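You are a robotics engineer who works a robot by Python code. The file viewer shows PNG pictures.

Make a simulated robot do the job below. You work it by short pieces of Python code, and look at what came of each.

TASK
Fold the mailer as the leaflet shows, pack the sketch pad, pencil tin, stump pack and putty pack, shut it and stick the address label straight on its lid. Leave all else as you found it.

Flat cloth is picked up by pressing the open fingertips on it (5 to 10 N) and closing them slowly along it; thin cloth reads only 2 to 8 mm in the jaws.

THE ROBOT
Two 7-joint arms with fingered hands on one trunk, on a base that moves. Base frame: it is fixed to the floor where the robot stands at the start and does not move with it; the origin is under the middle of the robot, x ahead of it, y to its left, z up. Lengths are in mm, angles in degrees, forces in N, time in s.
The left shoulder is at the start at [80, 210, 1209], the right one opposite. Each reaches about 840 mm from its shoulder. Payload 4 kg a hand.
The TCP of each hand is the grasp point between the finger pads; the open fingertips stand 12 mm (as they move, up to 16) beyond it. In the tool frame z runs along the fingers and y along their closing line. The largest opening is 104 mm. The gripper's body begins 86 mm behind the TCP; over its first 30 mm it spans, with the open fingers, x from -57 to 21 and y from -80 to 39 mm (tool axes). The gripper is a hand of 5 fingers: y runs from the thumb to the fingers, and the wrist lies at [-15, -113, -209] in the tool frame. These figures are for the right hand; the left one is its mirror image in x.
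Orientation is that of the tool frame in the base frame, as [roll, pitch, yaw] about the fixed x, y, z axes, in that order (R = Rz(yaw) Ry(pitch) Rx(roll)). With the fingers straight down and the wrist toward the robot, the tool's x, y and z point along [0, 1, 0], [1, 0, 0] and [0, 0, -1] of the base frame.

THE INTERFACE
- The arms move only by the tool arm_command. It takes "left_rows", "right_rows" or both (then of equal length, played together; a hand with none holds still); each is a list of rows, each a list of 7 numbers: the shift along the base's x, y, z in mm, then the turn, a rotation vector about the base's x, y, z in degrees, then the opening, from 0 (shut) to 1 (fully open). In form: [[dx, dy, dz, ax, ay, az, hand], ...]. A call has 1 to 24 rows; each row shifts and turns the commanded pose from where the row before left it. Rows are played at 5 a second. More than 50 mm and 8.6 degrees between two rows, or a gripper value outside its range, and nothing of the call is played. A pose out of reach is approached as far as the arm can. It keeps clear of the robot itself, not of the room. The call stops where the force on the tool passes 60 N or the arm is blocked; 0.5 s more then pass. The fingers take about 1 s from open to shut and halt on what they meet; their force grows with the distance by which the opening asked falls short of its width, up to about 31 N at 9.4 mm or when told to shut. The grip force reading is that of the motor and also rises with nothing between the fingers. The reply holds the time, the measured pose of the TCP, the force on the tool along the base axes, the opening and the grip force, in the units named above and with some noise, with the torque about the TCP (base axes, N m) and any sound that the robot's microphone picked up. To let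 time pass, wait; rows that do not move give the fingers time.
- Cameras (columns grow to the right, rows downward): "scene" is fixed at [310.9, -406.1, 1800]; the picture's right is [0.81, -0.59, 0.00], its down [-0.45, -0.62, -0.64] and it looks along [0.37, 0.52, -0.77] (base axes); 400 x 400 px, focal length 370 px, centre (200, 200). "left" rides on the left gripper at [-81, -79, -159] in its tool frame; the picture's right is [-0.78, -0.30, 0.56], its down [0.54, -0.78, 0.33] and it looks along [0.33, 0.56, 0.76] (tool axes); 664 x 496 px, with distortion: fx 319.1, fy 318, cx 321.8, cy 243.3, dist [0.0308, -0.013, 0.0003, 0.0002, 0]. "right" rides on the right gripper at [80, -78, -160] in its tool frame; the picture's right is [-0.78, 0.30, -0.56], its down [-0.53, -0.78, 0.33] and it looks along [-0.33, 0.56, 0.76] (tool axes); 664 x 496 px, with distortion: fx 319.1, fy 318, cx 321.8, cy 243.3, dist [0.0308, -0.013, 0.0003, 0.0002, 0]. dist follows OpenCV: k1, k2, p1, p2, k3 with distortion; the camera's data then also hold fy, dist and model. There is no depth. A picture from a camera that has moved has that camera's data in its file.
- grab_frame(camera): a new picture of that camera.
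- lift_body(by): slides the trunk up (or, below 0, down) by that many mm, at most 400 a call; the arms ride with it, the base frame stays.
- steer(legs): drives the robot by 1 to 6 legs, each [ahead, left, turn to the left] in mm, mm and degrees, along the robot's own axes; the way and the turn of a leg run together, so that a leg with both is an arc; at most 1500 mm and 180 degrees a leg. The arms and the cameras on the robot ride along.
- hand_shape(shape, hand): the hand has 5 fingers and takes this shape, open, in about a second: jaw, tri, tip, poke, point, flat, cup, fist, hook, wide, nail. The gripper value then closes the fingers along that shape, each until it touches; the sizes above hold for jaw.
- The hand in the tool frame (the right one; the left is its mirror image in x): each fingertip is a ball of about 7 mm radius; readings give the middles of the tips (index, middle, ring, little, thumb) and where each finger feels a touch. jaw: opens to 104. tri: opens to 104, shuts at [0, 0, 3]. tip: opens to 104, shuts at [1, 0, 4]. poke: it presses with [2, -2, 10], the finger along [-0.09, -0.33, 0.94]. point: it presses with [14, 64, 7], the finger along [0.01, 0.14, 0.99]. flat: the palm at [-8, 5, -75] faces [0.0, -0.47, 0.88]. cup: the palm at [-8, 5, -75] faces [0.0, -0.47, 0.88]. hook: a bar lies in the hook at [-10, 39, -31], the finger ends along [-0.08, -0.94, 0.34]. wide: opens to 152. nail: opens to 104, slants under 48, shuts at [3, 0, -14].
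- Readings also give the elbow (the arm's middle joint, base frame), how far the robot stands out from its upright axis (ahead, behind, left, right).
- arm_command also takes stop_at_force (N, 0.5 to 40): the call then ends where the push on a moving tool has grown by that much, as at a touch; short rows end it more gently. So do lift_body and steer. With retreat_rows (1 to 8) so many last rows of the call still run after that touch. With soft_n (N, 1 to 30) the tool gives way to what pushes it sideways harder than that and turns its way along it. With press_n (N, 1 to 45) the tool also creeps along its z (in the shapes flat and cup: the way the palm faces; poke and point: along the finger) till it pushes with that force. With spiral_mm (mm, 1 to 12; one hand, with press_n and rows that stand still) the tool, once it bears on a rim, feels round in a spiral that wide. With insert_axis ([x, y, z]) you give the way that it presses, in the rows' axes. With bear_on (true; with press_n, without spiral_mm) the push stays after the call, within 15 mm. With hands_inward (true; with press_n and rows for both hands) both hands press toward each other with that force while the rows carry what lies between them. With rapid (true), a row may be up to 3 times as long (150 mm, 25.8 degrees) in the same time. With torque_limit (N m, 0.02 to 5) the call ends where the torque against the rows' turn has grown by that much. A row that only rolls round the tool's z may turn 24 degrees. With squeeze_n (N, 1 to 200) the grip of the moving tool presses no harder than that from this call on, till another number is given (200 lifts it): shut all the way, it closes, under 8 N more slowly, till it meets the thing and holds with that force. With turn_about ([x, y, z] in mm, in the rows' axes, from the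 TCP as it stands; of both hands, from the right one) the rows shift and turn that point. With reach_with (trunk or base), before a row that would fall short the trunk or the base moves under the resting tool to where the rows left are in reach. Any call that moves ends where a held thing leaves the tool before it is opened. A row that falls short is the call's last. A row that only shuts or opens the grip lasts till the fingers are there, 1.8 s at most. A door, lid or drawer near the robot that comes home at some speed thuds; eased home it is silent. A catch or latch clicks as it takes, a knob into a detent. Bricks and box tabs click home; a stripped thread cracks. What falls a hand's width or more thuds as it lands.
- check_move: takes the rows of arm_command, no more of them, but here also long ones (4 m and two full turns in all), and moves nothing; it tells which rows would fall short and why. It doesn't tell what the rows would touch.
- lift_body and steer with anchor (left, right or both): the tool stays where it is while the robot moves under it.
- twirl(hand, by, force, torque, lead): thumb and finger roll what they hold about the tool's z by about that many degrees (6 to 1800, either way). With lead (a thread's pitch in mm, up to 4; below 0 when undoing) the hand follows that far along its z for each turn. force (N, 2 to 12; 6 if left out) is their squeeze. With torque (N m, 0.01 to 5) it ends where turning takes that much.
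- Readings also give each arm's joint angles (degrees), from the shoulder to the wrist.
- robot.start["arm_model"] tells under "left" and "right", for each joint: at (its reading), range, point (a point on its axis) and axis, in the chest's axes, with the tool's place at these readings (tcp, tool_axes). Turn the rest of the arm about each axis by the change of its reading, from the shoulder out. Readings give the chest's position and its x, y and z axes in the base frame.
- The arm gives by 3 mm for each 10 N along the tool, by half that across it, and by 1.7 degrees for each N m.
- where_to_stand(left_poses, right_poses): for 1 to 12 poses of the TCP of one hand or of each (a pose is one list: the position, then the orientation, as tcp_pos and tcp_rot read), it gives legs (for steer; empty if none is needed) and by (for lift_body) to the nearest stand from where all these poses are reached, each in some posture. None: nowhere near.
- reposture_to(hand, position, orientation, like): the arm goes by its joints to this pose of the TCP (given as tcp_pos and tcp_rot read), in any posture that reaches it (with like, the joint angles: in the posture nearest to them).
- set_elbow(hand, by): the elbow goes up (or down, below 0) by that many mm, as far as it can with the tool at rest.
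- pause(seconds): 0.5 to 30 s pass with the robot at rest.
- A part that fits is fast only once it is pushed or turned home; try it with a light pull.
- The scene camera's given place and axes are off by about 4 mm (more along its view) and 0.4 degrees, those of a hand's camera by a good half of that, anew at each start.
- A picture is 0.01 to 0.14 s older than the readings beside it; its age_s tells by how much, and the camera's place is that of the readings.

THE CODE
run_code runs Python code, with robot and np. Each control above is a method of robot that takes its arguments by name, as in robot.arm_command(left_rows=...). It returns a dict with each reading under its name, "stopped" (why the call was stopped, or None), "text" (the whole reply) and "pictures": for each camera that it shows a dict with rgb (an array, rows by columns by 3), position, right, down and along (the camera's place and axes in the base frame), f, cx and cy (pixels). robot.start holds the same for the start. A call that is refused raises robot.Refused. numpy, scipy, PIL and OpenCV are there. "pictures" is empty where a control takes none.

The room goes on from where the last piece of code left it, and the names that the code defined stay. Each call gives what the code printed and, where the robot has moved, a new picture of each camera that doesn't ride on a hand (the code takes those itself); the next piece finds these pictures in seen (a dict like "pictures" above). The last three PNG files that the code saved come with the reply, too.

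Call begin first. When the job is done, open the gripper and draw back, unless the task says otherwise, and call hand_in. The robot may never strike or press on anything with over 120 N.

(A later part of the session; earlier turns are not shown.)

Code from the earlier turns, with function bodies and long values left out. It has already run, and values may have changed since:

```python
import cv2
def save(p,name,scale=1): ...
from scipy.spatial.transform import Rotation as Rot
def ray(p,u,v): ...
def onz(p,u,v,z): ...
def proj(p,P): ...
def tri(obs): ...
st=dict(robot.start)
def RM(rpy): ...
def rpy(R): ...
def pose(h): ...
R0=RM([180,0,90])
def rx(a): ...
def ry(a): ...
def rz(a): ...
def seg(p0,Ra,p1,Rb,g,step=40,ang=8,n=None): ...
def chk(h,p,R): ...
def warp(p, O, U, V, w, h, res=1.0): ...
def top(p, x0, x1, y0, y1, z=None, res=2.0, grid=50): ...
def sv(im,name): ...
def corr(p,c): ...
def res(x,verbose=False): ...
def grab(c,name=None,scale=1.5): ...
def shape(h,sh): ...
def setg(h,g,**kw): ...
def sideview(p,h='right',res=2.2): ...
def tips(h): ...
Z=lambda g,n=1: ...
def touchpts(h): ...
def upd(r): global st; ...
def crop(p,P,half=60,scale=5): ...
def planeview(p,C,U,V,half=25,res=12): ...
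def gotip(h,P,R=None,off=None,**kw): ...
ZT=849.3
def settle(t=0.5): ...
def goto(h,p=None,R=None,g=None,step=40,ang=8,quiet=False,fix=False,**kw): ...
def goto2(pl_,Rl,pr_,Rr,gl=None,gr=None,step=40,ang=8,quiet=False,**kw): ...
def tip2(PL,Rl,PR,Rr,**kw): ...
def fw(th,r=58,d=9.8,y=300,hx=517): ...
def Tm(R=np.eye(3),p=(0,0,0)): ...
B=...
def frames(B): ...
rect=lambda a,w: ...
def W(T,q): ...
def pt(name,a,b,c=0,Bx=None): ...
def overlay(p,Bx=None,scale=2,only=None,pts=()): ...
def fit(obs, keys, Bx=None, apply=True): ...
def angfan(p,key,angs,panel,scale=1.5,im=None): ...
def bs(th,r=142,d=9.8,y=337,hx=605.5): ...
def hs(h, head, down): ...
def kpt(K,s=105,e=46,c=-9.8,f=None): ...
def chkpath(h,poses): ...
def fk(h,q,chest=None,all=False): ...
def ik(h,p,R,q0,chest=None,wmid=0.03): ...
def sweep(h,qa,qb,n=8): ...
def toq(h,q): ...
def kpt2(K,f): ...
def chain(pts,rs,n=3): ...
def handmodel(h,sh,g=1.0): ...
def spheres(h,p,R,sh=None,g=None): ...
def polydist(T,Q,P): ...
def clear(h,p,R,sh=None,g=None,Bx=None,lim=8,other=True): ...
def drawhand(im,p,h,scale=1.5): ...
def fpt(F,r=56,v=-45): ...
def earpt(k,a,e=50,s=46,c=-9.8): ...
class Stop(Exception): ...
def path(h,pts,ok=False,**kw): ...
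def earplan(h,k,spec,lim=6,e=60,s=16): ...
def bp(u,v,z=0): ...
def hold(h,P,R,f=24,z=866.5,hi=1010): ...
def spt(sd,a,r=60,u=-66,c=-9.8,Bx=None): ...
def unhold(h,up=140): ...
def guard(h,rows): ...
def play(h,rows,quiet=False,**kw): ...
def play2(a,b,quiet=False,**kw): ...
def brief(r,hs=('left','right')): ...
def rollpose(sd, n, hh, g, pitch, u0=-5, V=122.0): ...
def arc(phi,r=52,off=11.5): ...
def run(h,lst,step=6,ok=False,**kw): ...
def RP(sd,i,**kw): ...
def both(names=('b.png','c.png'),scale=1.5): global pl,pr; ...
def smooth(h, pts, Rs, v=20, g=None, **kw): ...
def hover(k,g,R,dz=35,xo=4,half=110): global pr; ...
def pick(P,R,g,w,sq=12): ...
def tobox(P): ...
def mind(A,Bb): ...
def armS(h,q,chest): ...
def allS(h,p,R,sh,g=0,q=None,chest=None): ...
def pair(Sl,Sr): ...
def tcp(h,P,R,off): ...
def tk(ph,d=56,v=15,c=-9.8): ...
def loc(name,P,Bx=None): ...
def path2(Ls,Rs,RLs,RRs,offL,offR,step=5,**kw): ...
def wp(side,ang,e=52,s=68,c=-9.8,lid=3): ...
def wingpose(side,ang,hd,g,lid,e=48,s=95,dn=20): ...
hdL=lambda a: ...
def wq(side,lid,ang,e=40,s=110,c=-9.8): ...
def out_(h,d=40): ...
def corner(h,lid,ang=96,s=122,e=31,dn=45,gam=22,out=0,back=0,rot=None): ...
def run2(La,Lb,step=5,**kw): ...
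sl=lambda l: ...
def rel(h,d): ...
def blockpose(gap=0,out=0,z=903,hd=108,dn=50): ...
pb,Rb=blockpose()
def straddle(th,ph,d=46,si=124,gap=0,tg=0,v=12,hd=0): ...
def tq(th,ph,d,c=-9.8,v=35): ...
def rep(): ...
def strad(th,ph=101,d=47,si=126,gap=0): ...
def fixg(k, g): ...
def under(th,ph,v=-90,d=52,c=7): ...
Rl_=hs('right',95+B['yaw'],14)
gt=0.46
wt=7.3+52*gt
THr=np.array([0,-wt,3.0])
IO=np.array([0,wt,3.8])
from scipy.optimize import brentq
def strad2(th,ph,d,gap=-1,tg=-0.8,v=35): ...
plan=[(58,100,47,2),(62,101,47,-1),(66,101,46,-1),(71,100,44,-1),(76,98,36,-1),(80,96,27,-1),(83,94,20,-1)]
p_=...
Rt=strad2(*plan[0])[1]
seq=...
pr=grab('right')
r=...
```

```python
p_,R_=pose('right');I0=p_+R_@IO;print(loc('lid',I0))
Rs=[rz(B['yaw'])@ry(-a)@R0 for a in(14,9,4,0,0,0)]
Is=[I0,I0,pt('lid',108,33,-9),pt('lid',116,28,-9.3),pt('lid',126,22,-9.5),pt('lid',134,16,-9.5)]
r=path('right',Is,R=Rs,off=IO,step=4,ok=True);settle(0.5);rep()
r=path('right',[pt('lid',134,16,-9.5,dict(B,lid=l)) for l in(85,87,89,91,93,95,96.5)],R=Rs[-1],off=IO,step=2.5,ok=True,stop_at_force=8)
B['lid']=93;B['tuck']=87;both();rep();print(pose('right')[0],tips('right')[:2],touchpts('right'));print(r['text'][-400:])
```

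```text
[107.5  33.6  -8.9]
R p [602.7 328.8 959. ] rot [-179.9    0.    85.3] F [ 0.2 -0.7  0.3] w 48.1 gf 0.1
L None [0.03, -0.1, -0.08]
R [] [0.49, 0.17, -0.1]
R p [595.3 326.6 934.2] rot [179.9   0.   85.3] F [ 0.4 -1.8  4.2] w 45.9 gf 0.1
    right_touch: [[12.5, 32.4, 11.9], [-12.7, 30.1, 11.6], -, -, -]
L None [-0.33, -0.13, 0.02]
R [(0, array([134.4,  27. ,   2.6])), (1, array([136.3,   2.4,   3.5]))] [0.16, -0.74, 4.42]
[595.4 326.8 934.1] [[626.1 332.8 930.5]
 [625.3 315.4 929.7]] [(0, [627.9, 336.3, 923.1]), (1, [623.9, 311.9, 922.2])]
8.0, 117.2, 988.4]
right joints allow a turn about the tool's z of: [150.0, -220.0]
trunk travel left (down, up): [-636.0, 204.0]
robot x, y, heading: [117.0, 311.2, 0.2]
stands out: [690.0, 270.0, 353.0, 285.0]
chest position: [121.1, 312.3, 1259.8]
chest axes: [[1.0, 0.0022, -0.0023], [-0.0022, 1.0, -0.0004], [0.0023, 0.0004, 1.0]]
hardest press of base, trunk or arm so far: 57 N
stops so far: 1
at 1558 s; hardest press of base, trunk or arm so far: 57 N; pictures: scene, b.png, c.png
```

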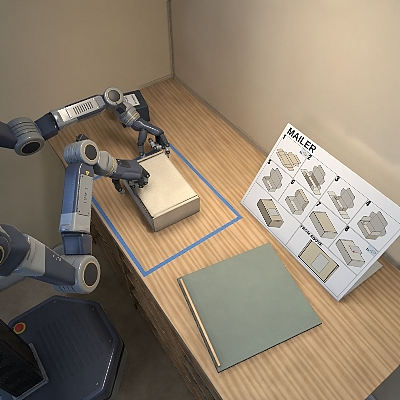

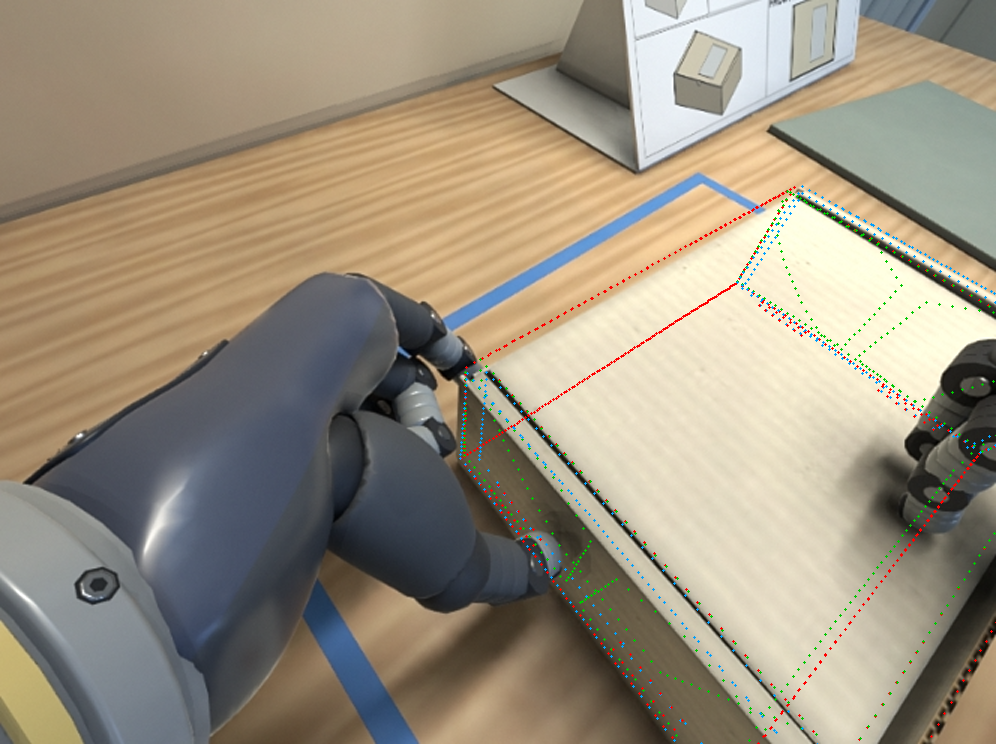

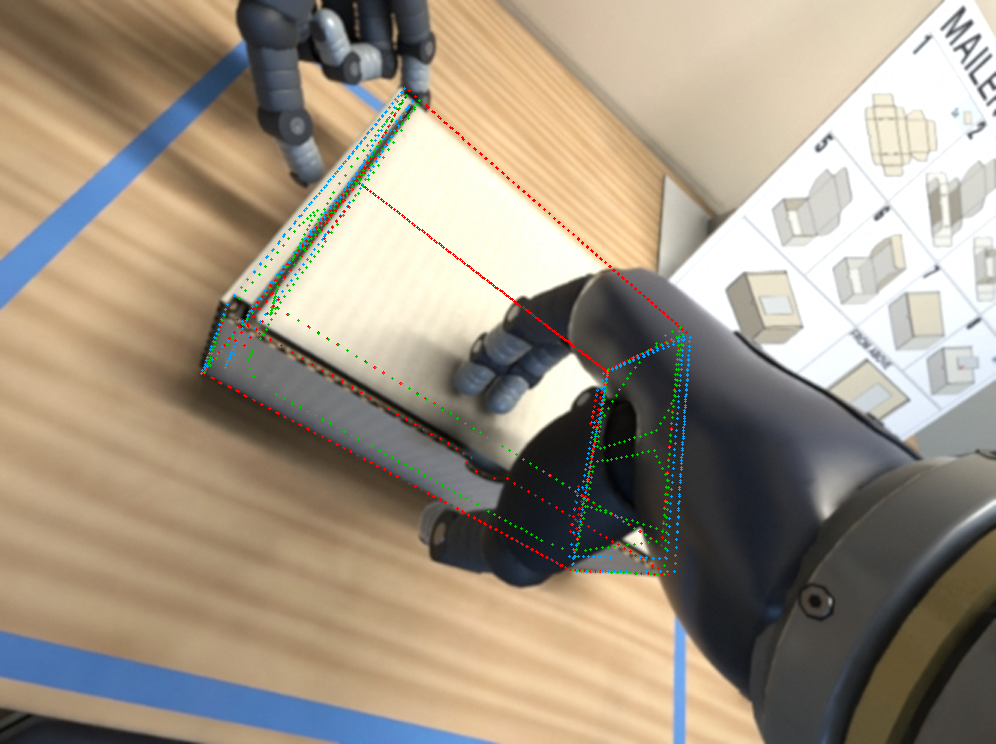

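```python
r=play('right',Z(gt,15),press_n=8);print(touchpts('right'),[l for l in r['text'].split('\n') if 'heard' in l])
play('right',[[0,0,3,0,0,0,gt]]*4+[[-5,0,15,0,0,0,gt]]*5,quiet=True)
smooth('left',[blockpose(14,6)[0],blockpose(14,40,975)[0]],[Rb,Rb],v=12)
smooth('right',[(560,230,1020)],[rz(20)@ry(-30)@R0],v=20)
settle(3);both()
ps=grab('scene');sv(cv2.resize(np.ascontiguousarray(ps['rgb'][120:250,100:225]),None,fx=6,fy=6,interpolation=cv2.INTER_CUBIC),'a.png')
```

```text
R p [595.3 326.5 933.9] rot [179.5  -0.2  85.1] F [-0.9 -2.1  8.6] w 46.7 gf 0.0
    left_mean force: [0.16, 0.09, 0.01] / right_mean force: [-0.3, -0.91, 7.67] / right_touch: [[12.2, 33.4, 12.5], [-12.4, 30.3, 12.5], -, -, -]
[(0, [629.7, 335.8, 921.7]), (1, [624.5, 311.6, 921.6])] []
L p [760.2 463.2 979.6] rot [179.4  40.   65.2] F [0.3 0.1 0.5] w 61.2 gf 0.1
R p [ 559.1  229.9 1020.4] rot [150.3   0.1 109.5] F [ 1.3 -0.2 -0.4] w 47.8 gf 0.1
at 1574 s; hardest press of base, trunk or arm so far: 57 N; pictures: scene, b.png, c.png, a.png
```

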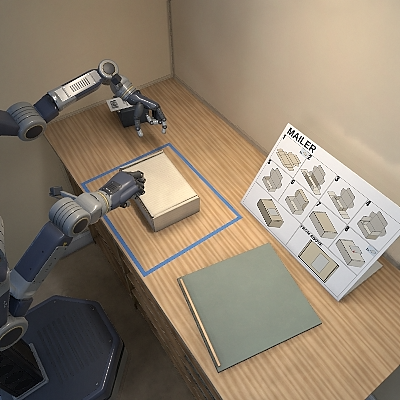

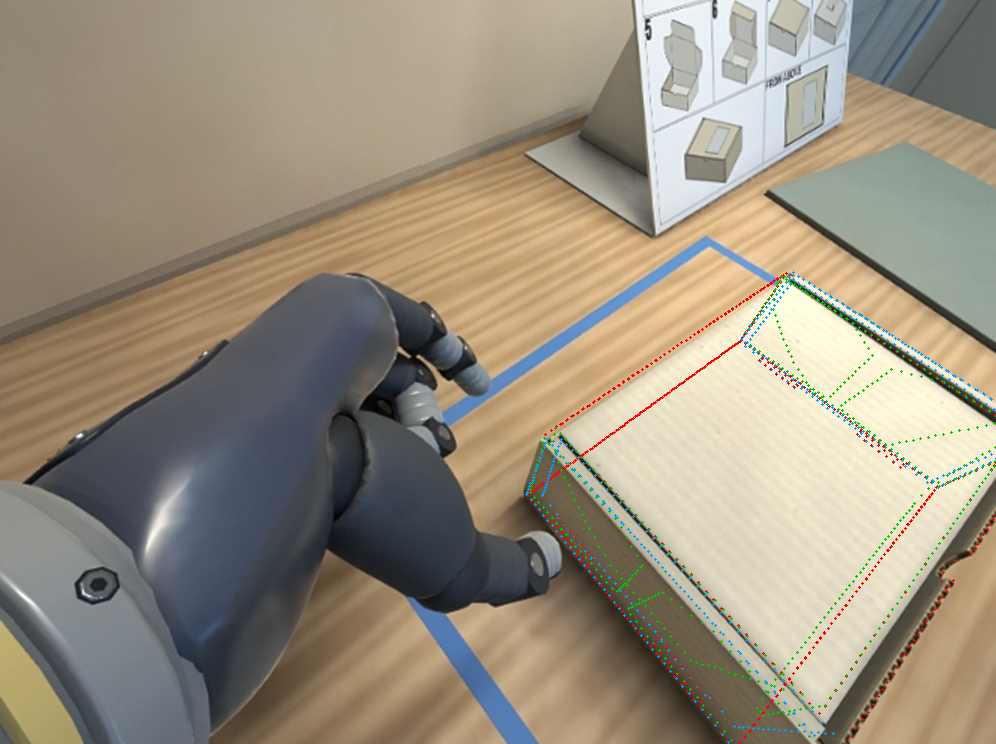

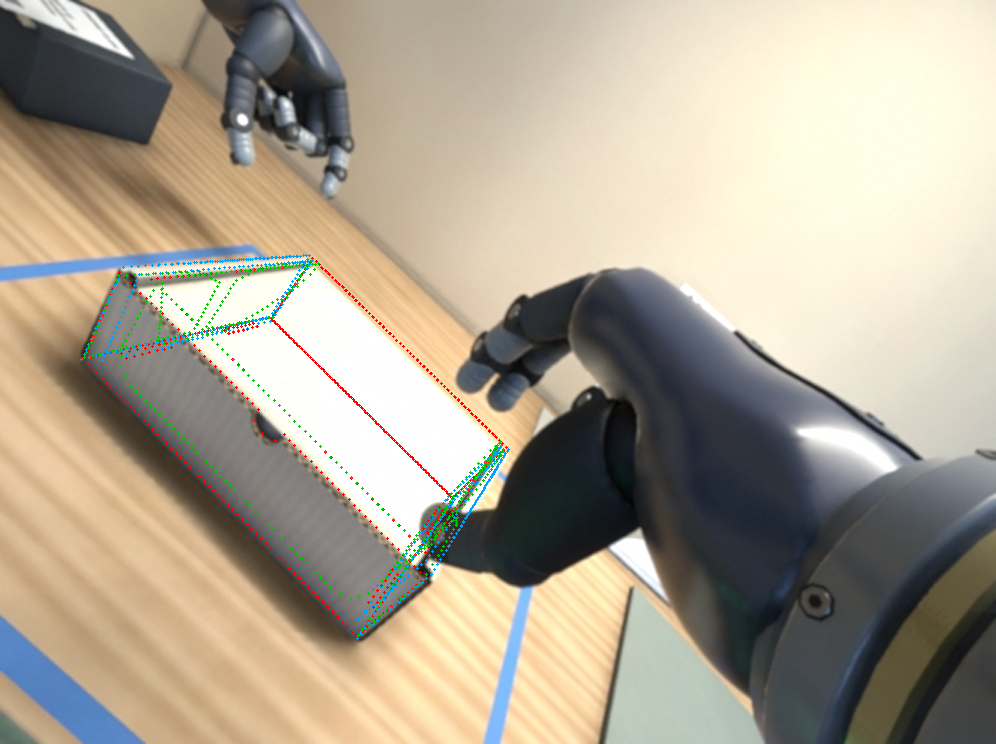

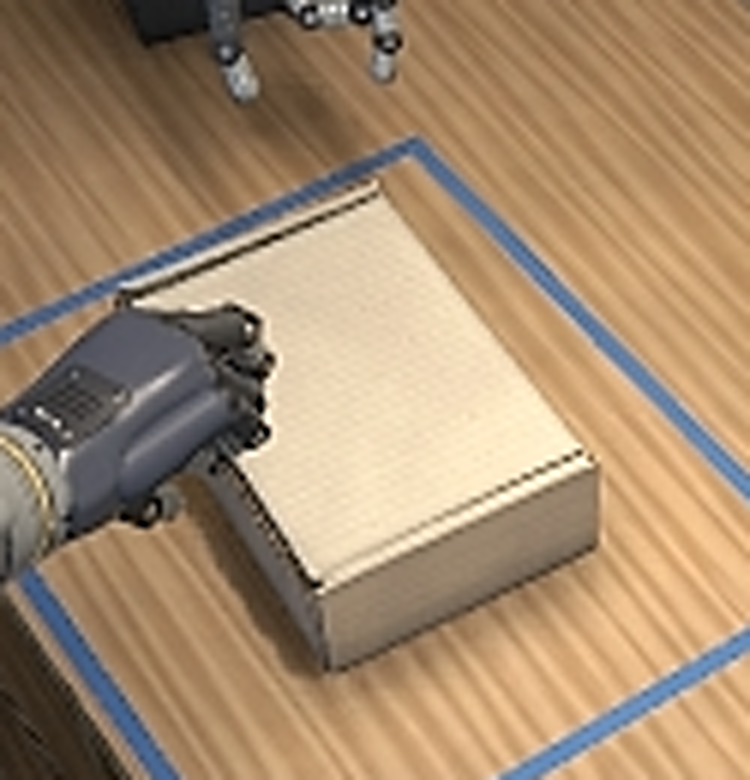

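```python
Rv=rz(-15)@ry(-15)@R0
chkpath('left',[((680,540,1050),rz(-55)@ry(-20)@R0),((670,620,1030),Rv)])
smooth('left',[(680,540,1050),(670,620,1030)],[rz(-55)@ry(-20)@R0,Rv],v=25)
settle(0.5);L1=grab('left','a.png');print(st['left_joint angles'],st['stands out'])
smooth('left',[(640,720,1000)],[rz(-5)@ry(-30)@R0],v=20)
settle(0.5);L2=grab('left','b.png');print(st['left_joint angles'],st['stands out'],st['left_elbow'])
sv(top(L1,660,900,640,860,z=925,res=3.5,grid=20),'c.png')
```

```text
every row is in reach
left 
L p [ 669.8  619.7 1029.3] rot [164.9   0.2  75. ] F [-0.6  0.6  0. ] w 61.2 gf 0.0
[48.4, 34.2, -29.4, 99.6, 41.0, -79.8, -19.9] [600.0, 270.0, 413.0, 289.0]
L p [ 641.3  719.7 1000.4] rot [150.1  -0.1  85.6] F [ 0.3  0.7 -0.1] w 61.2 gf 0.0
[60.5, 19.2, -21.2, 99.5, 50.0, -64.3, -40.9] [567.0, 270.0, 489.0, 288.0] [229.5, 593.6, 973.0]
at 1584 s; hardest press of base, trunk or arm so far: 57 N; pictures: scene, a.png, b.png, c.png
```

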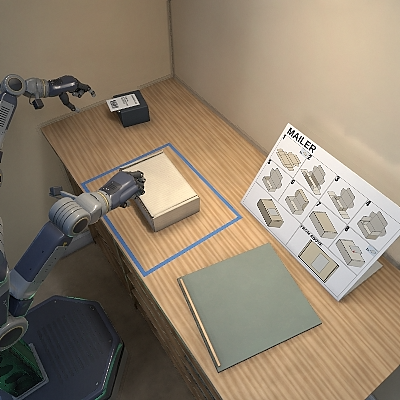

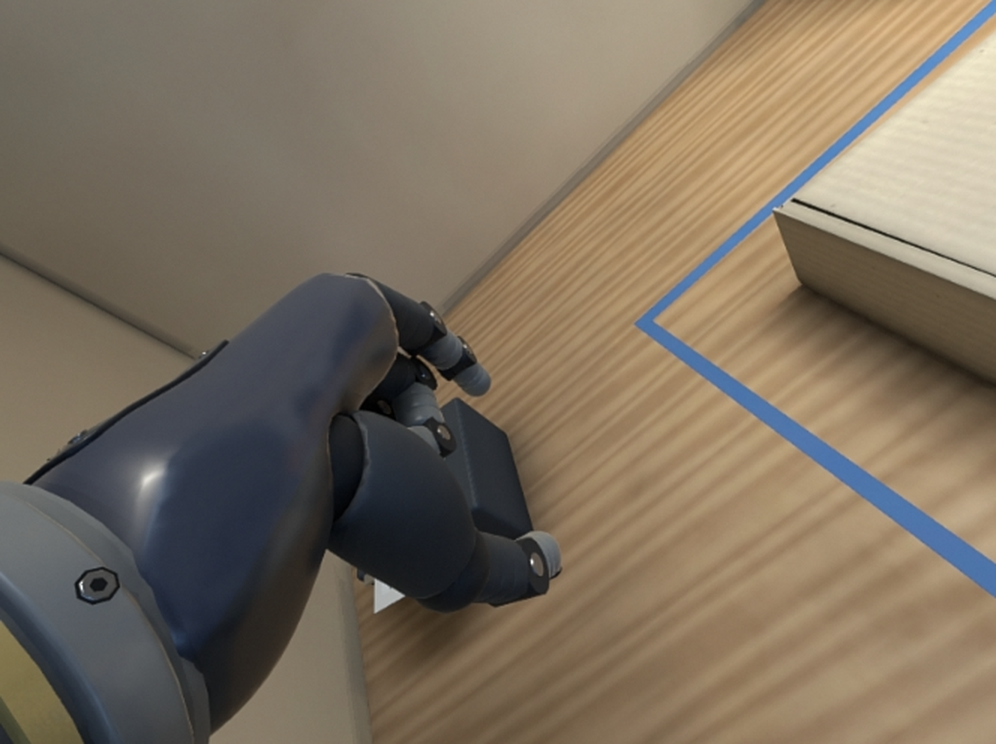

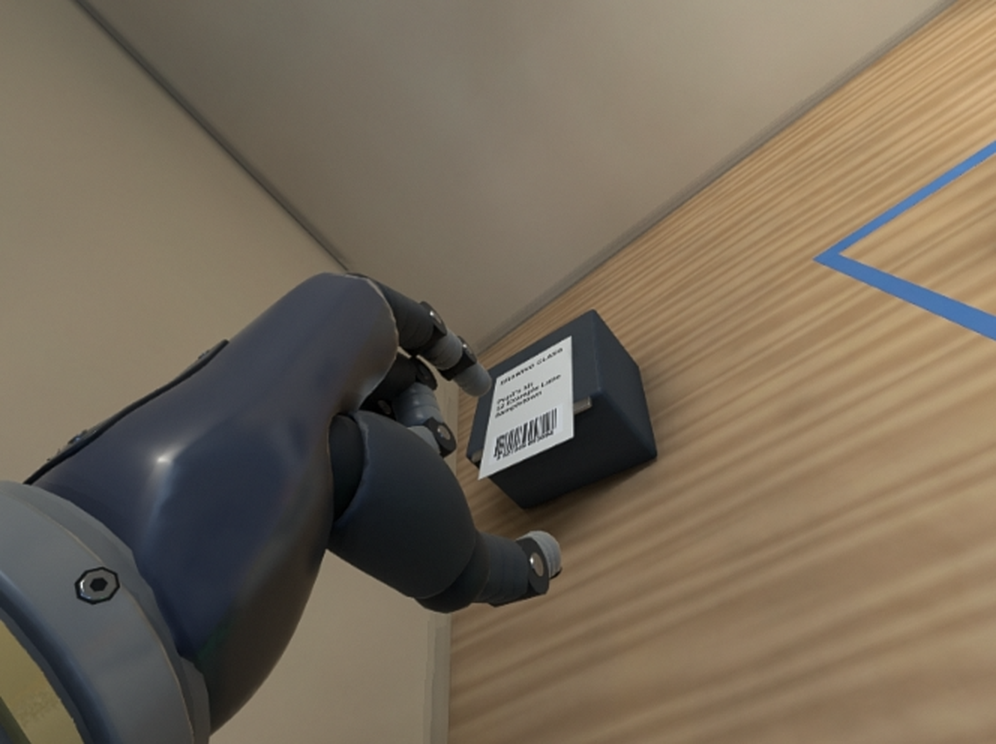

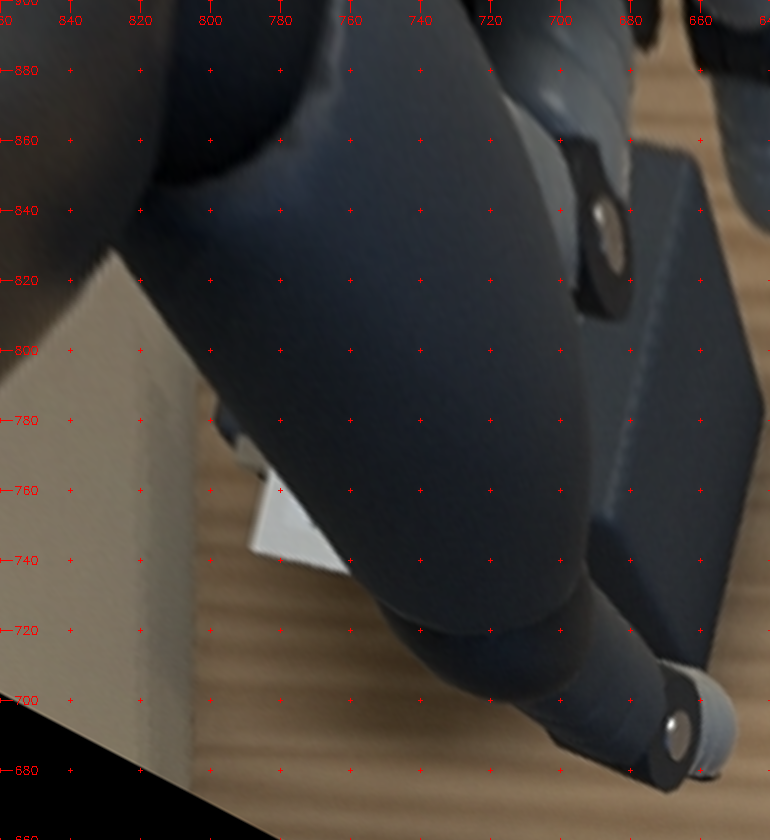

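```python
smooth('left',[(725,765,990)],[rz(-5)@ry(-22)@R0],v=20)
settle(0.5);L3=grab('left','a.png');print(st['left_joint angles'],st['stands out'],st['left_elbow'])
smooth('left',[(680,680,1020),(720,540,1010)],[rz(-15)@ry(-25)@R0,hs('left',-30,25)],v=22)
settle(0.5);L4=grab('left','b.png');print(st['left_joint angles'],st['stands out'],st['left_elbow'])
```

```text
Traceback (most recent call last):
  File "code203", line 1, in <module>
    smooth('left',[(725,765,990)],[rz(-5)@ry(-22)@R0],v=20)
    ~~~~~~^^^^^^^^^^^^^^^^^^^^^^^^^^^^^^^^^^^^^^^^^^^^^^^^^
  File "code111", line 12, in smooth
    r=play(h,rows,**kw)
  File "code85", line 11, in play
    guard(h,rows);r=None
    ~~~~~^^^^^^^^
  File "code85", line 8, in guard
    if (w[1]>785 and w[1]>w0[1]+1) or c[1]>860 or p[1]>800: raise Stop(f'guard: near left wall {w}')
                                                            ^^^^^^^^^^^^^^^^^^^^^^^^^^^^^^^^^^^^^^^^
Stop: guard: near left wall [ 527.6  788.7 1139.2]
at 1585 s; hardest press of base, trunk or arm so far: 57 N; pictures: scene
```

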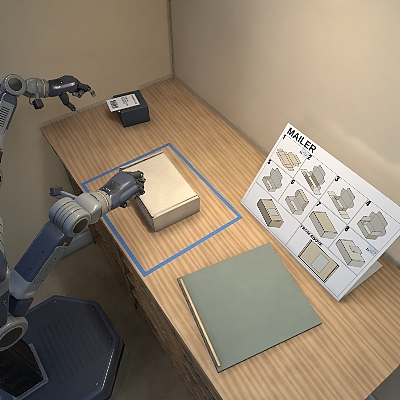

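```python
smooth('left',[(730,755,990)],[rz(3)@ry(-25)@R0],v=20)
settle(0.5);L3=grab('left','a.png');print(st['left_joint angles'],st['stands out'],st['left_elbow'])
smooth('left',[(680,660,1020),(720,540,1010)],[rz(-15)@ry(-25)@R0,hs('left',-30,25)],v=22)
settle(0.5);L4=grab('left','b.png');print(st['left_joint angles'],st['stands out'],st['left_elbow'])
```

```text
L p [730.7 756.  988.9] rot [155.1   0.   92.7] F [0.  0.8 0.4] w 61.2 gf 0.1
[50.7, 34.7, -23.5, 80.0, 39.3, -54.6, -26.6] [659.0, 270.0, 505.0, 288.0] [290.9, 648.4, 1004.3]
L p [ 719.1  540.6 1009.7] rot [179.8  64.9 149.7] F [-0.2  0.4 -0.1] w 61.2 gf 0.0
[20.7, 7.9, -18.8, 103.3, -9.5, -41.3, 86.2] [634.0, 270.0, 309.0, 289.0] [217.7, 533.4, 959.3]
at 1597 s; hardest press of base, trunk or arm so far: 57 N; pictures: scene, a.png, b.png
```

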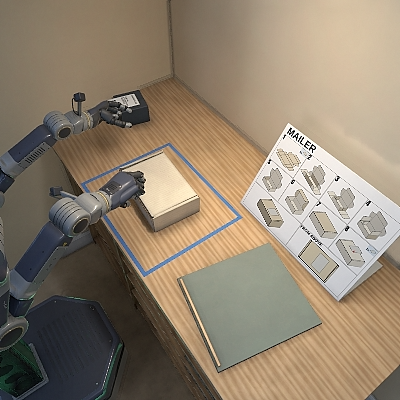

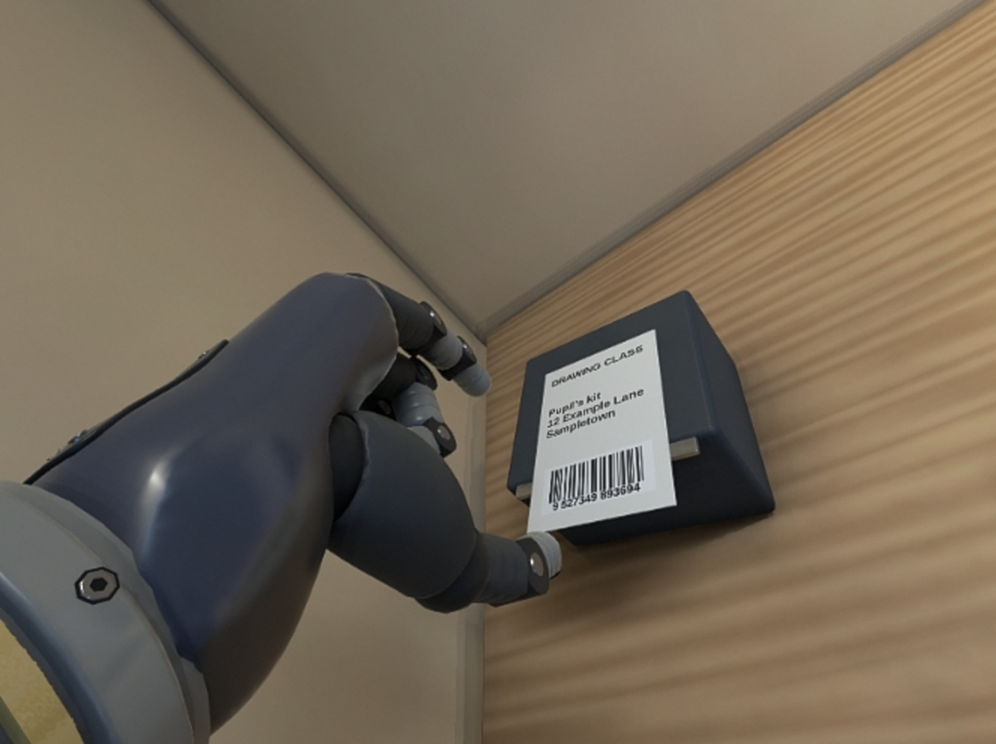

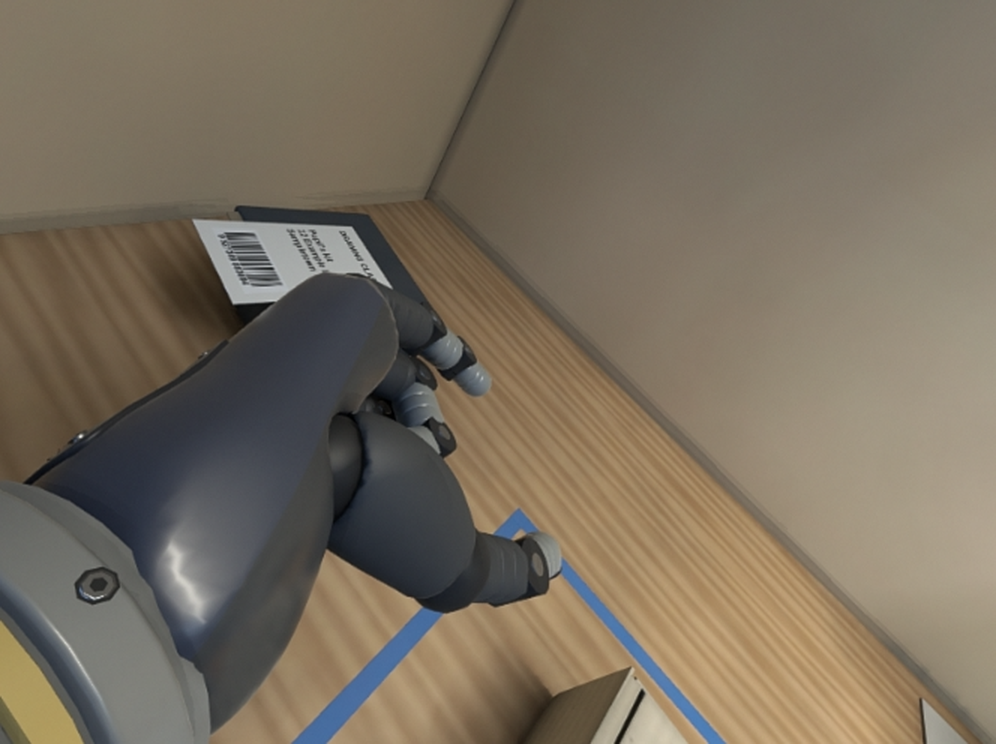

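```python
def T3(*o): 
    X,e=tri([(p,u/1.5,v/1.5) for p,u,v in o]);print(X,e);return X
FL=T3((L2,478,479),(L3,527,534),(L4,192,220),(L1,374,613))
FR=T3((L2,574,437),(L3,677,505),(L4,233,304))
BL=T3((L2,497,375),(L3,545,373),(L4,352,227))
BR=T3((L2,571,336),(L3,654,330))
print('disp');T3((L2,594,310),(L3,686,291));T3((L3,527,360),(L4,367,215));T3((L3,508,490),(L4,236,208),(L2,467,455));T3((L2,656,457),(L3,774,511));T3((L2,592,402),(L3,697,445))
print(np.linalg.norm(FL-FR),np.linalg.norm(FL-BL),np.linalg.norm(FR-BR),np.linalg.norm(BL-BR))
sv(top(L3,700,900,660,840,z=(FL[2]+BL[2])/2,res=4,grid=20),'a.png')
sv(np.hstack([crop(L3,FR+[20,0,-5],50,6),crop(L2,FR+[20,0,-5],50,6)]),'b.png')
```

```text
[743.2 789.3 923.6] [1.4, 0.5, 2.3, 0.5]
[725.7 714.8 923.1] [1.1, 0.1, 1.2]
[852.4 761.6 926.2] [1.5, 1.1, 2.4]
[833.2 689.4 926.5] [0.0, 0.0]
disp
[856.7 663.8 921.8] [0.3, 0.3]
[883.  776.5 922. ] [1.7, 1.7]
[778.8 800.3 921.6] [1.2, 2.4, 1.9]
[750.  687.9 854.5] [0.4, 0.4]
[751.7 697.4 920.2] [0.0, 0.0]
76.5568146671106 112.65909825820944 110.54033182625501 74.74736268950855
at 1597 s; hardest press of base, trunk or arm so far: 57 N; pictures: a.png, b.png
```

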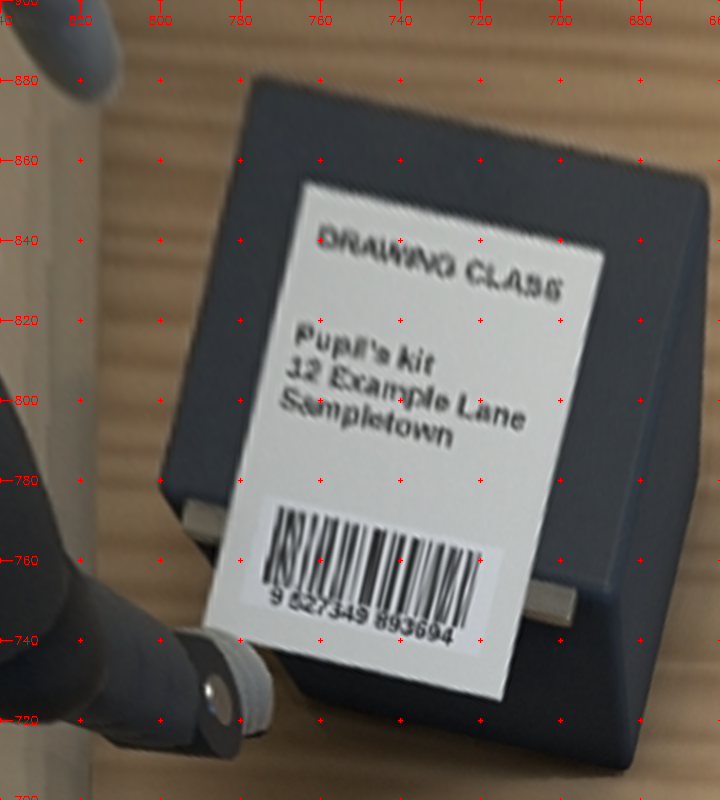

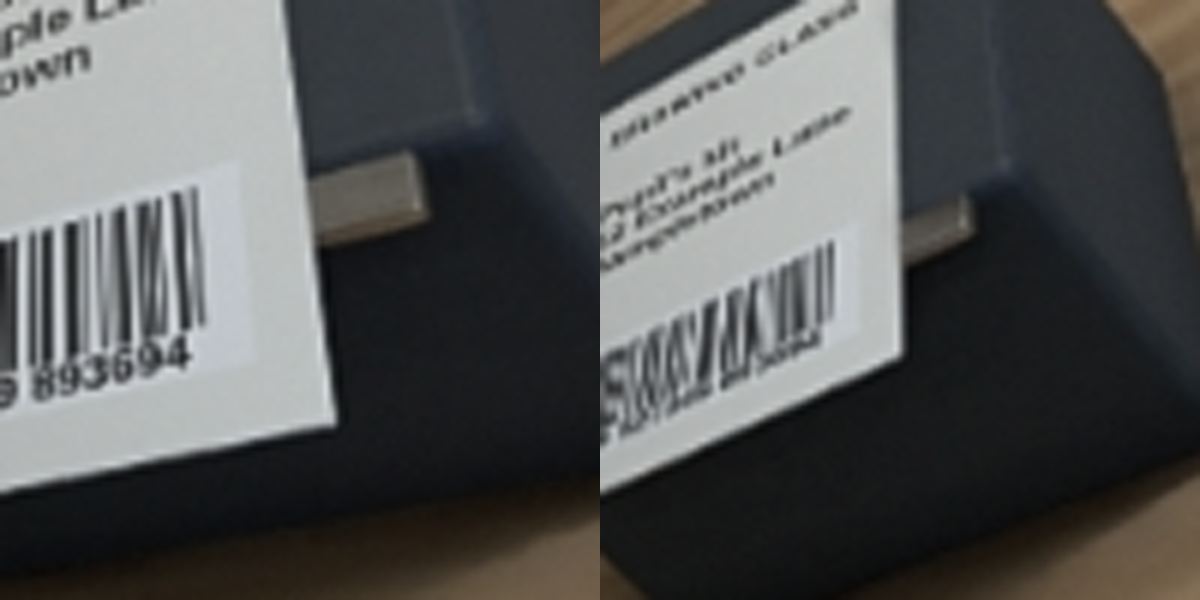

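```python
print('room corner');T3((L3,486,340),(L4,427,199))
for uv in((484,700),(484,500),(458,700),(458,500)):print(onz(L3,uv[0]/1.5,uv[1]/1.5,ZT))
for uv in((0,234),(150,222),(0,218)):print(onz(L4,uv[0]/1.5,uv[1]/1.5,ZT))
LF=np.array([734.5,752,924.0]);la=np.radians(-13.2);LA=np.array([np.cos(la),np.sin(la),0]);LB=np.array([-LA[1],LA[0],0])
CH=st['chest position']
for hd in(-13,-5,3):
  for pit in(55,60):
    R_=rz(hd)@ry(-pit)@R0;p_=LF+LA*14-R_@np.array([0,-2,3.3])
    for ch in(CH,[CH[0]-30,400,1200]):
        q,e=ik('left',p_,R_,np.array([50,20,-20,90,50,-30,-40.]),ch);P=fk('left',q,ch,True)[2]
        print(hd,pit,np.round(ch),q.round(),round(e,1),'wrist',(p_+R_@[15,-113,-209]).round(),'elbow',P[3].round(),P[4].round(),P[5].round())
```

```text
room corner
[1119.9  885.3  835.1] [0.5, 0.5]
[710.6 878.1 849.3]
[852.7 877.6 849.3]
[715.1 898.4 849.3]
[867.1 906.8 849.3]
[672.2 875.1 849.3]
[762.  873.6 849.3]
[677.8 890.7 849.3]
-13 55 [ 121.  312. 1260.] [  41.   31.    3.   48.   98.  -57. -105.] 0.0 wrist [520. 817. 955.] elbow [302. 613. 993.] [374. 680. 994.] [520. 817. 954.]
-13 55 [  91.  400. 1200.] [ 35.  25.  -8.  68.  93. -41. -88.] 0.0 wrist [520. 817. 955.] elbow [256. 676. 920.] [340. 720. 945.] [520. 817. 954.]
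-13 60 [ 121.  312. 1260.] [  43.   32.   -1.   43.  108.  -59. -113.] 0.0 wrist [518. 817. 934.] elbow [301. 619. 995.] [373. 685. 988.] [518. 817. 934.]
-13 60 [  91.  400. 1200.] [ 26.  25.   7.  65.  98. -46. -98.] 0.0 wrist [518. 817. 934.] elbow [265. 656. 919.] [346. 708. 937.] [518. 817. 934.]
-5 55 [ 121.  312. 1260.] [  40.   25.   -1.   56.  102.  -46. -104.] 0.0 wrist [513. 784. 955.] elbow [281. 594. 981.] [357. 656. 986.] [512. 784. 954.]
-5 55 [  91.  400. 1200.] [ 28.  21.  -2.  73.  87. -31. -85.] 0.0 wrist [513. 784. 955.] elbow [245. 653. 913.] [330. 694. 940.] [512. 784. 954.]
-5 60 [ 121.  312. 1260.] [  31.   26.   17.   52.  102.  -53. -112.] 0.0 wrist [511. 785. 934.] elbow [299. 577. 983.] [368. 647. 980.] [511. 785. 934.]
-5 60 [  91.  400. 1200.] [  28.   20.   -2.   70.  103.  -32. -101.] 0.0 wrist [511. 785. 934.] elbow [242. 652. 911.] [328. 694. 932.] [511. 785. 934.]
3 55 [ 121.  312. 1260.] [  33.   21.    5.   62.  102.  -36. -105.] 0.0 wrist [510. 751. 955.] elbow [272. 569. 973.] [349. 628. 980.] [510. 751. 954.]
3 55 [  91.  400. 1200.] [ 32.  18. -13.  77.  84. -17. -79.] 0.0 wrist [510. 751. 955.] elbow [229. 654. 909.] [318. 684. 937.] [510. 751. 954.]
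3 60 [ 121.  312. 1260.] [  31.   21.    8.   58.  113.  -39. -117.] 0.0 wrist [508. 751. 934.] elbow [274. 566. 973.] [351. 628. 974.] [508. 751. 934.]
3 60 [  91.  400. 1200.] [  15.   17.    9.   74.  103.  -22. -104.] 0.0 wrist [508. 751. 934.] elbow [236. 626. 908.] [322. 667. 929.] [508. 751. 934.]
at 1597 s; hardest press of base, trunk or arm so far: 57 N; pictures: none, as the robot has not moved
```

```python
def rot(ax,a): return Rot.from_rotvec(np.array(ax)*a,degrees=True).as_matrix()
def Rlab(tilt): return rot(LB,tilt)@rz(3)@ry(-90)@R0
RLb=Rlab(30);PO=np.array([0,-2,3.3]);print(RLb,Rot.from_matrix(RLb).as_euler('xyz',degrees=True))
pg=LF+LA*14-RLb@PO;print(pg,pg+RLb@[15,-113,-209])
ppre=pg-LA*50
chkpath('left',[((660,650,1010),rz(0)@ry(-40)@R0),(ppre+[0,0,50],RLb),(ppre,RLb),(pg,RLb),(pg+[-10,0,60],RLb)])
smooth('left',[(660,650,1010)],[rz(0)@ry(-40)@R0],v=22)
shape('left','tri');play('left',Z(0.3,2),quiet=True)
smooth('left',[ppre+[0,0,50],ppre],[RLb,RLb],v=15)
settle(0.6);print(st['left_joint angles'],st['stands out'],st['left_elbow'],tips('left'))
def drawlab(p,C,scale=1.5,extra=()):
    im=cv2.resize(np.ascontiguousarray(p['rgb']),None,fx=scale,fy=scale,interpolation=cv2.INTER_CUBIC)
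    for a_,b_ in zip(C,np.roll(C,-1,0)):
        for u,v in proj(p,np.linspace(a_,b_,12))*scale:cv2.circle(im,(int(u),int(v)),1,(255,0,0),-1)
    for P in extra:
        u,v=proj(p,P)[0]*scale;cv2.circle(im,(int(u),int(v)),3,(0,255,0),1)
    return im
C0=np.array([LF+LB*38,LF+LB*38+LA*113,LF-LB*38+LA*113,LF-LB*38])
pl=grab('left');sv(drawlab(pl,C0,extra=tips('left')),'a.png')
```

```text
[[-0.   0.5  0.9]
 [ 1.  -0.1  0.1]
 [ 0.1  0.9 -0.5]] [119.   -8.   90.9]
[746.2 748.3 927.3] [508.4 759.  931.9]
every row is in reach
left 
L p [ 659.8  650.2 1009.3] rot [140.1   0.5  89.9] F [ 0.   0.3 -0.5] w 61.2 gf 0.0
L p [697.2 760.9 928.3] rot [118.7  -8.   91.2] F [-0.6  0.   0.2] w 31.7 gf 0.1
[49.1, 15.3, -7.6, 64.6, 114.2, -46.0, -121.0] [604.0, 270.0, 509.0, 288.0] [233.5, 570.6, 966.0] [[712.6 750.  945.2]
 [711.5 766.6 948.1]
 [644.8 780.9 951.5]
 [639.  792.5 956. ]
 [688.7 763.2 907.1]]
at 1611 s; hardest press of base, trunk or arm so far: 57 N; pictures: scene, a.png
```

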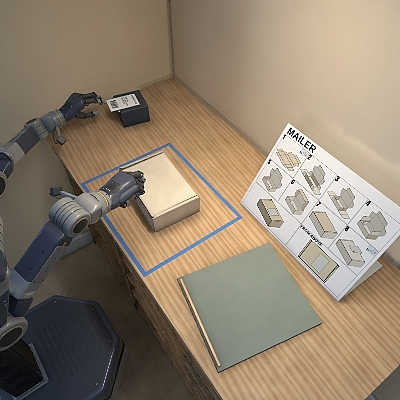

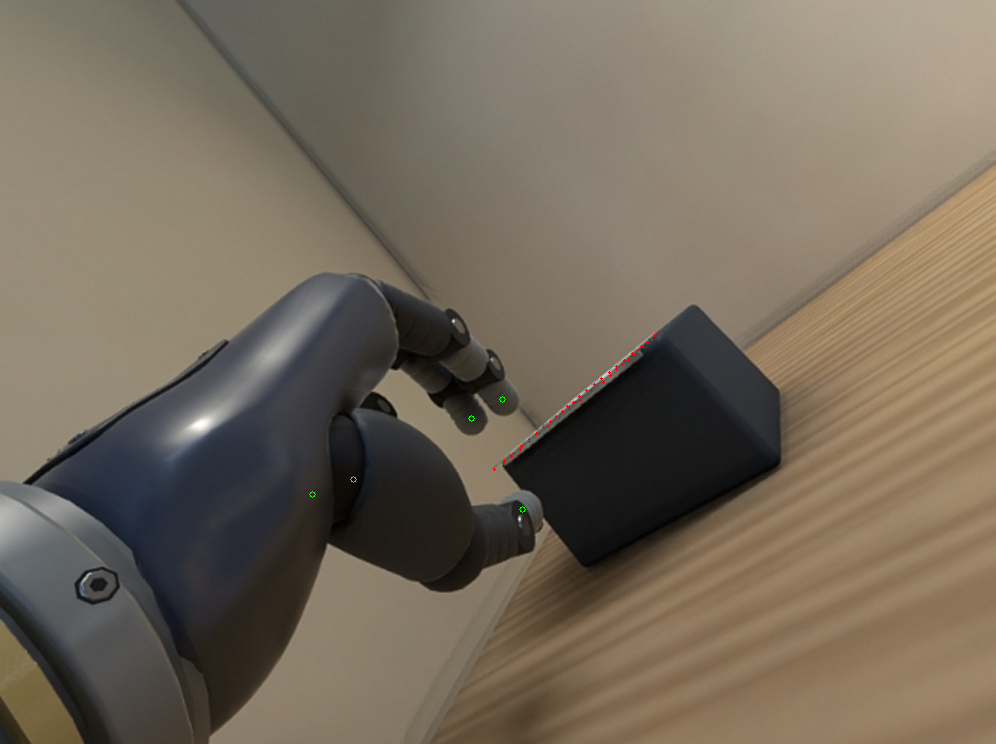

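```python
r=goto('left',pg,RLb,step=4,stop_at_force=2.5);print(touchpts('left'),tips('left'))
pl=grab('left');sv(drawlab(pl,C0,extra=tips('left')),'a.png')
if np.linalg.norm(pose('left')[0]-pg)<4:
    r=play('left',Z(0,8),squeeze_n=8);settle(0.6);print(touchpts('left'),st['left_mean force'],st['left_torque'],[l for l in r['text'].split('\n') if 'heard' in l])
pl=grab('left');sv(drawlab(pl,C0,extra=tips('left')),'b.png')
ps=grab('scene');sv(cv2.resize(np.ascontiguousarray(ps['rgb'][70:150,70:170]),None,fx=8,fy=8,interpolation=cv2.INTER_CUBIC),'c.png')
```

```text
L p [746.9 744.8 926.7] rot [119.1  -8.2  91. ] F [-0.3 -0.9  1.5] w 31.7 gf 0.0
None [[762.2 734.  943.4]
 [761.1 750.6 946.4]
 [694.5 765.  950.3]
 [688.8 776.6 954.9]
 [738.1 747.4 905.6]]
L p [747.4 745.7 927.5] rot [118.8  -8.2  91. ] F [0.4 0.  1.2] w 2.7 gf 8.4
    left_mean force: [0.32, -0.02, 1.17] / left_touch: [[-9.1, 2.8, 5.9], [5.3, 3.9, 10.9], -, -, [0.9, -6.7, -8.6]] / right_mean force: [-0.06, 0.07, -0.08]
[(0, [754.2, 736.3, 926.6]), (1, [758.8, 750.8, 927.0]), (4, [737.3, 746.4, 925.8])] [0.75, -0.47, 1.91] [-0.01, -0.16, -0.01] []
at 1618 s; hardest press of base, trunk or arm so far: 57 N; pictures: scene, a.png, b.png, c.png
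```

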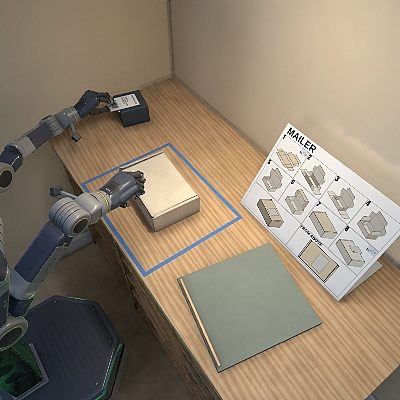

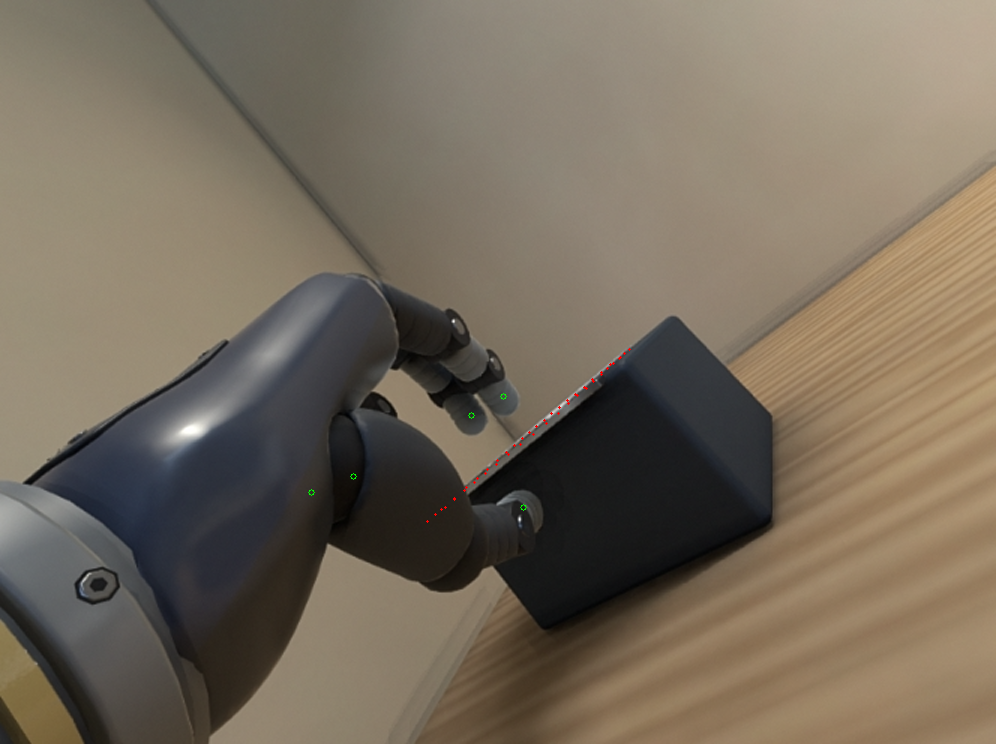

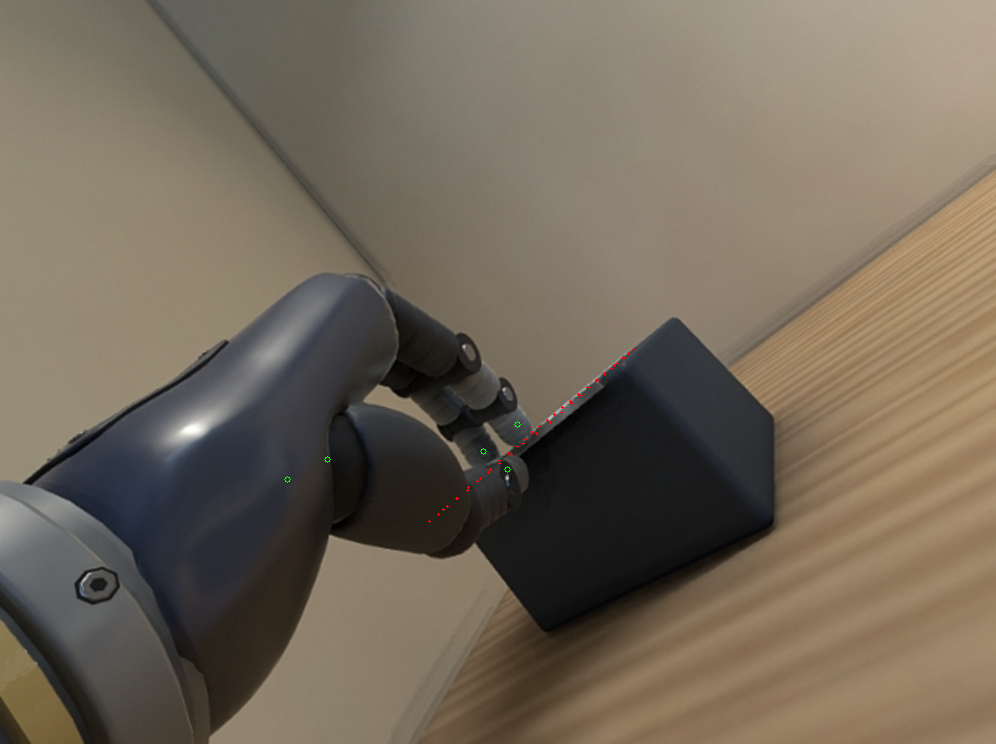

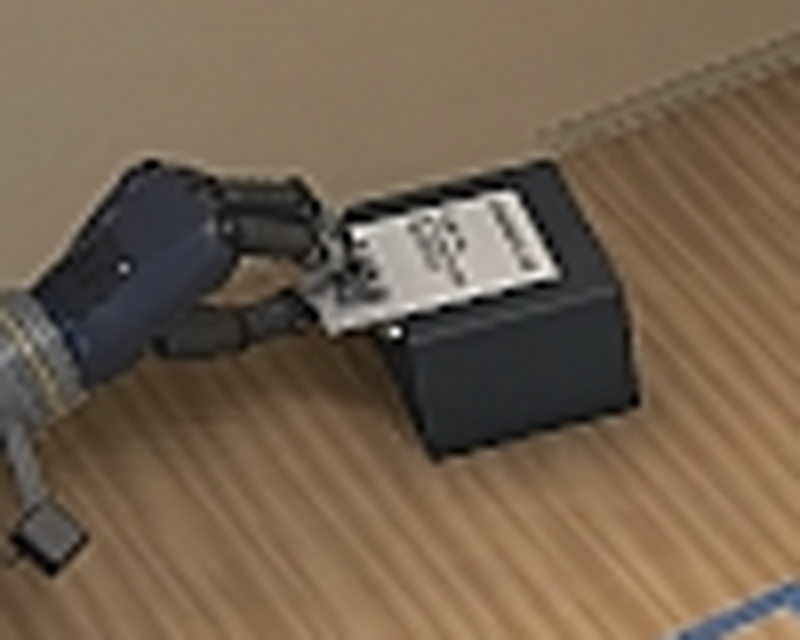

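```python
def arc(al): return pg+LA*99*(1-np.cos(np.radians(al)))+np.array([0,0,99*np.sin(np.radians(al))])
for al in(2.5,5,8):
    r=goto('left',arc(al),RLb,step=1.5,stop_at_force=6,quiet=True);settle(0.6)
    print(al,r['stopped'],st['left_touch'] if 'left_touch' in r else None,st['left_mean force'],st['left_gripper_width'],st['left_gripper_force'],[l for l in r['text'].split('\n') if 'heard' in l])
    if r['stopped']:break
pl=grab('left');sv(drawlab(pl,C0,extra=tips('left')),'b.png')
ps=grab('scene');sv(cv2.resize(np.ascontiguousarray(ps['rgb'][70:150,70:170]),None,fx=8,fy=8,interpolation=cv2.INTER_CUBIC),'c.png')
```

```text
2.5 None [[-8.8, 1.2, 4.2], [5.6, 2.7, 11.6], None, None, [0.4, -7.6, -8.4]] [-0.32, -0.01, 1.13] 2.0 7.2 []
5 None [[-8.8, 1.1, 5.4], [7.0, 1.3, 8.9], None, None, [0.6, -5.0, -6.0]] [-0.17, 0.11, 0.77] 2.5 8.4 []
8 None [[-8.6, 1.7, 4.0], [7.3, 0.4, 8.1], None, None, [1.9, -3.0, -3.0]] [-0.7, -0.04, 0.83] 2.5 8.0 []
at 1625 s; hardest press of base, trunk or arm so far: 57 N; pictures: scene, b.png, c.png
```

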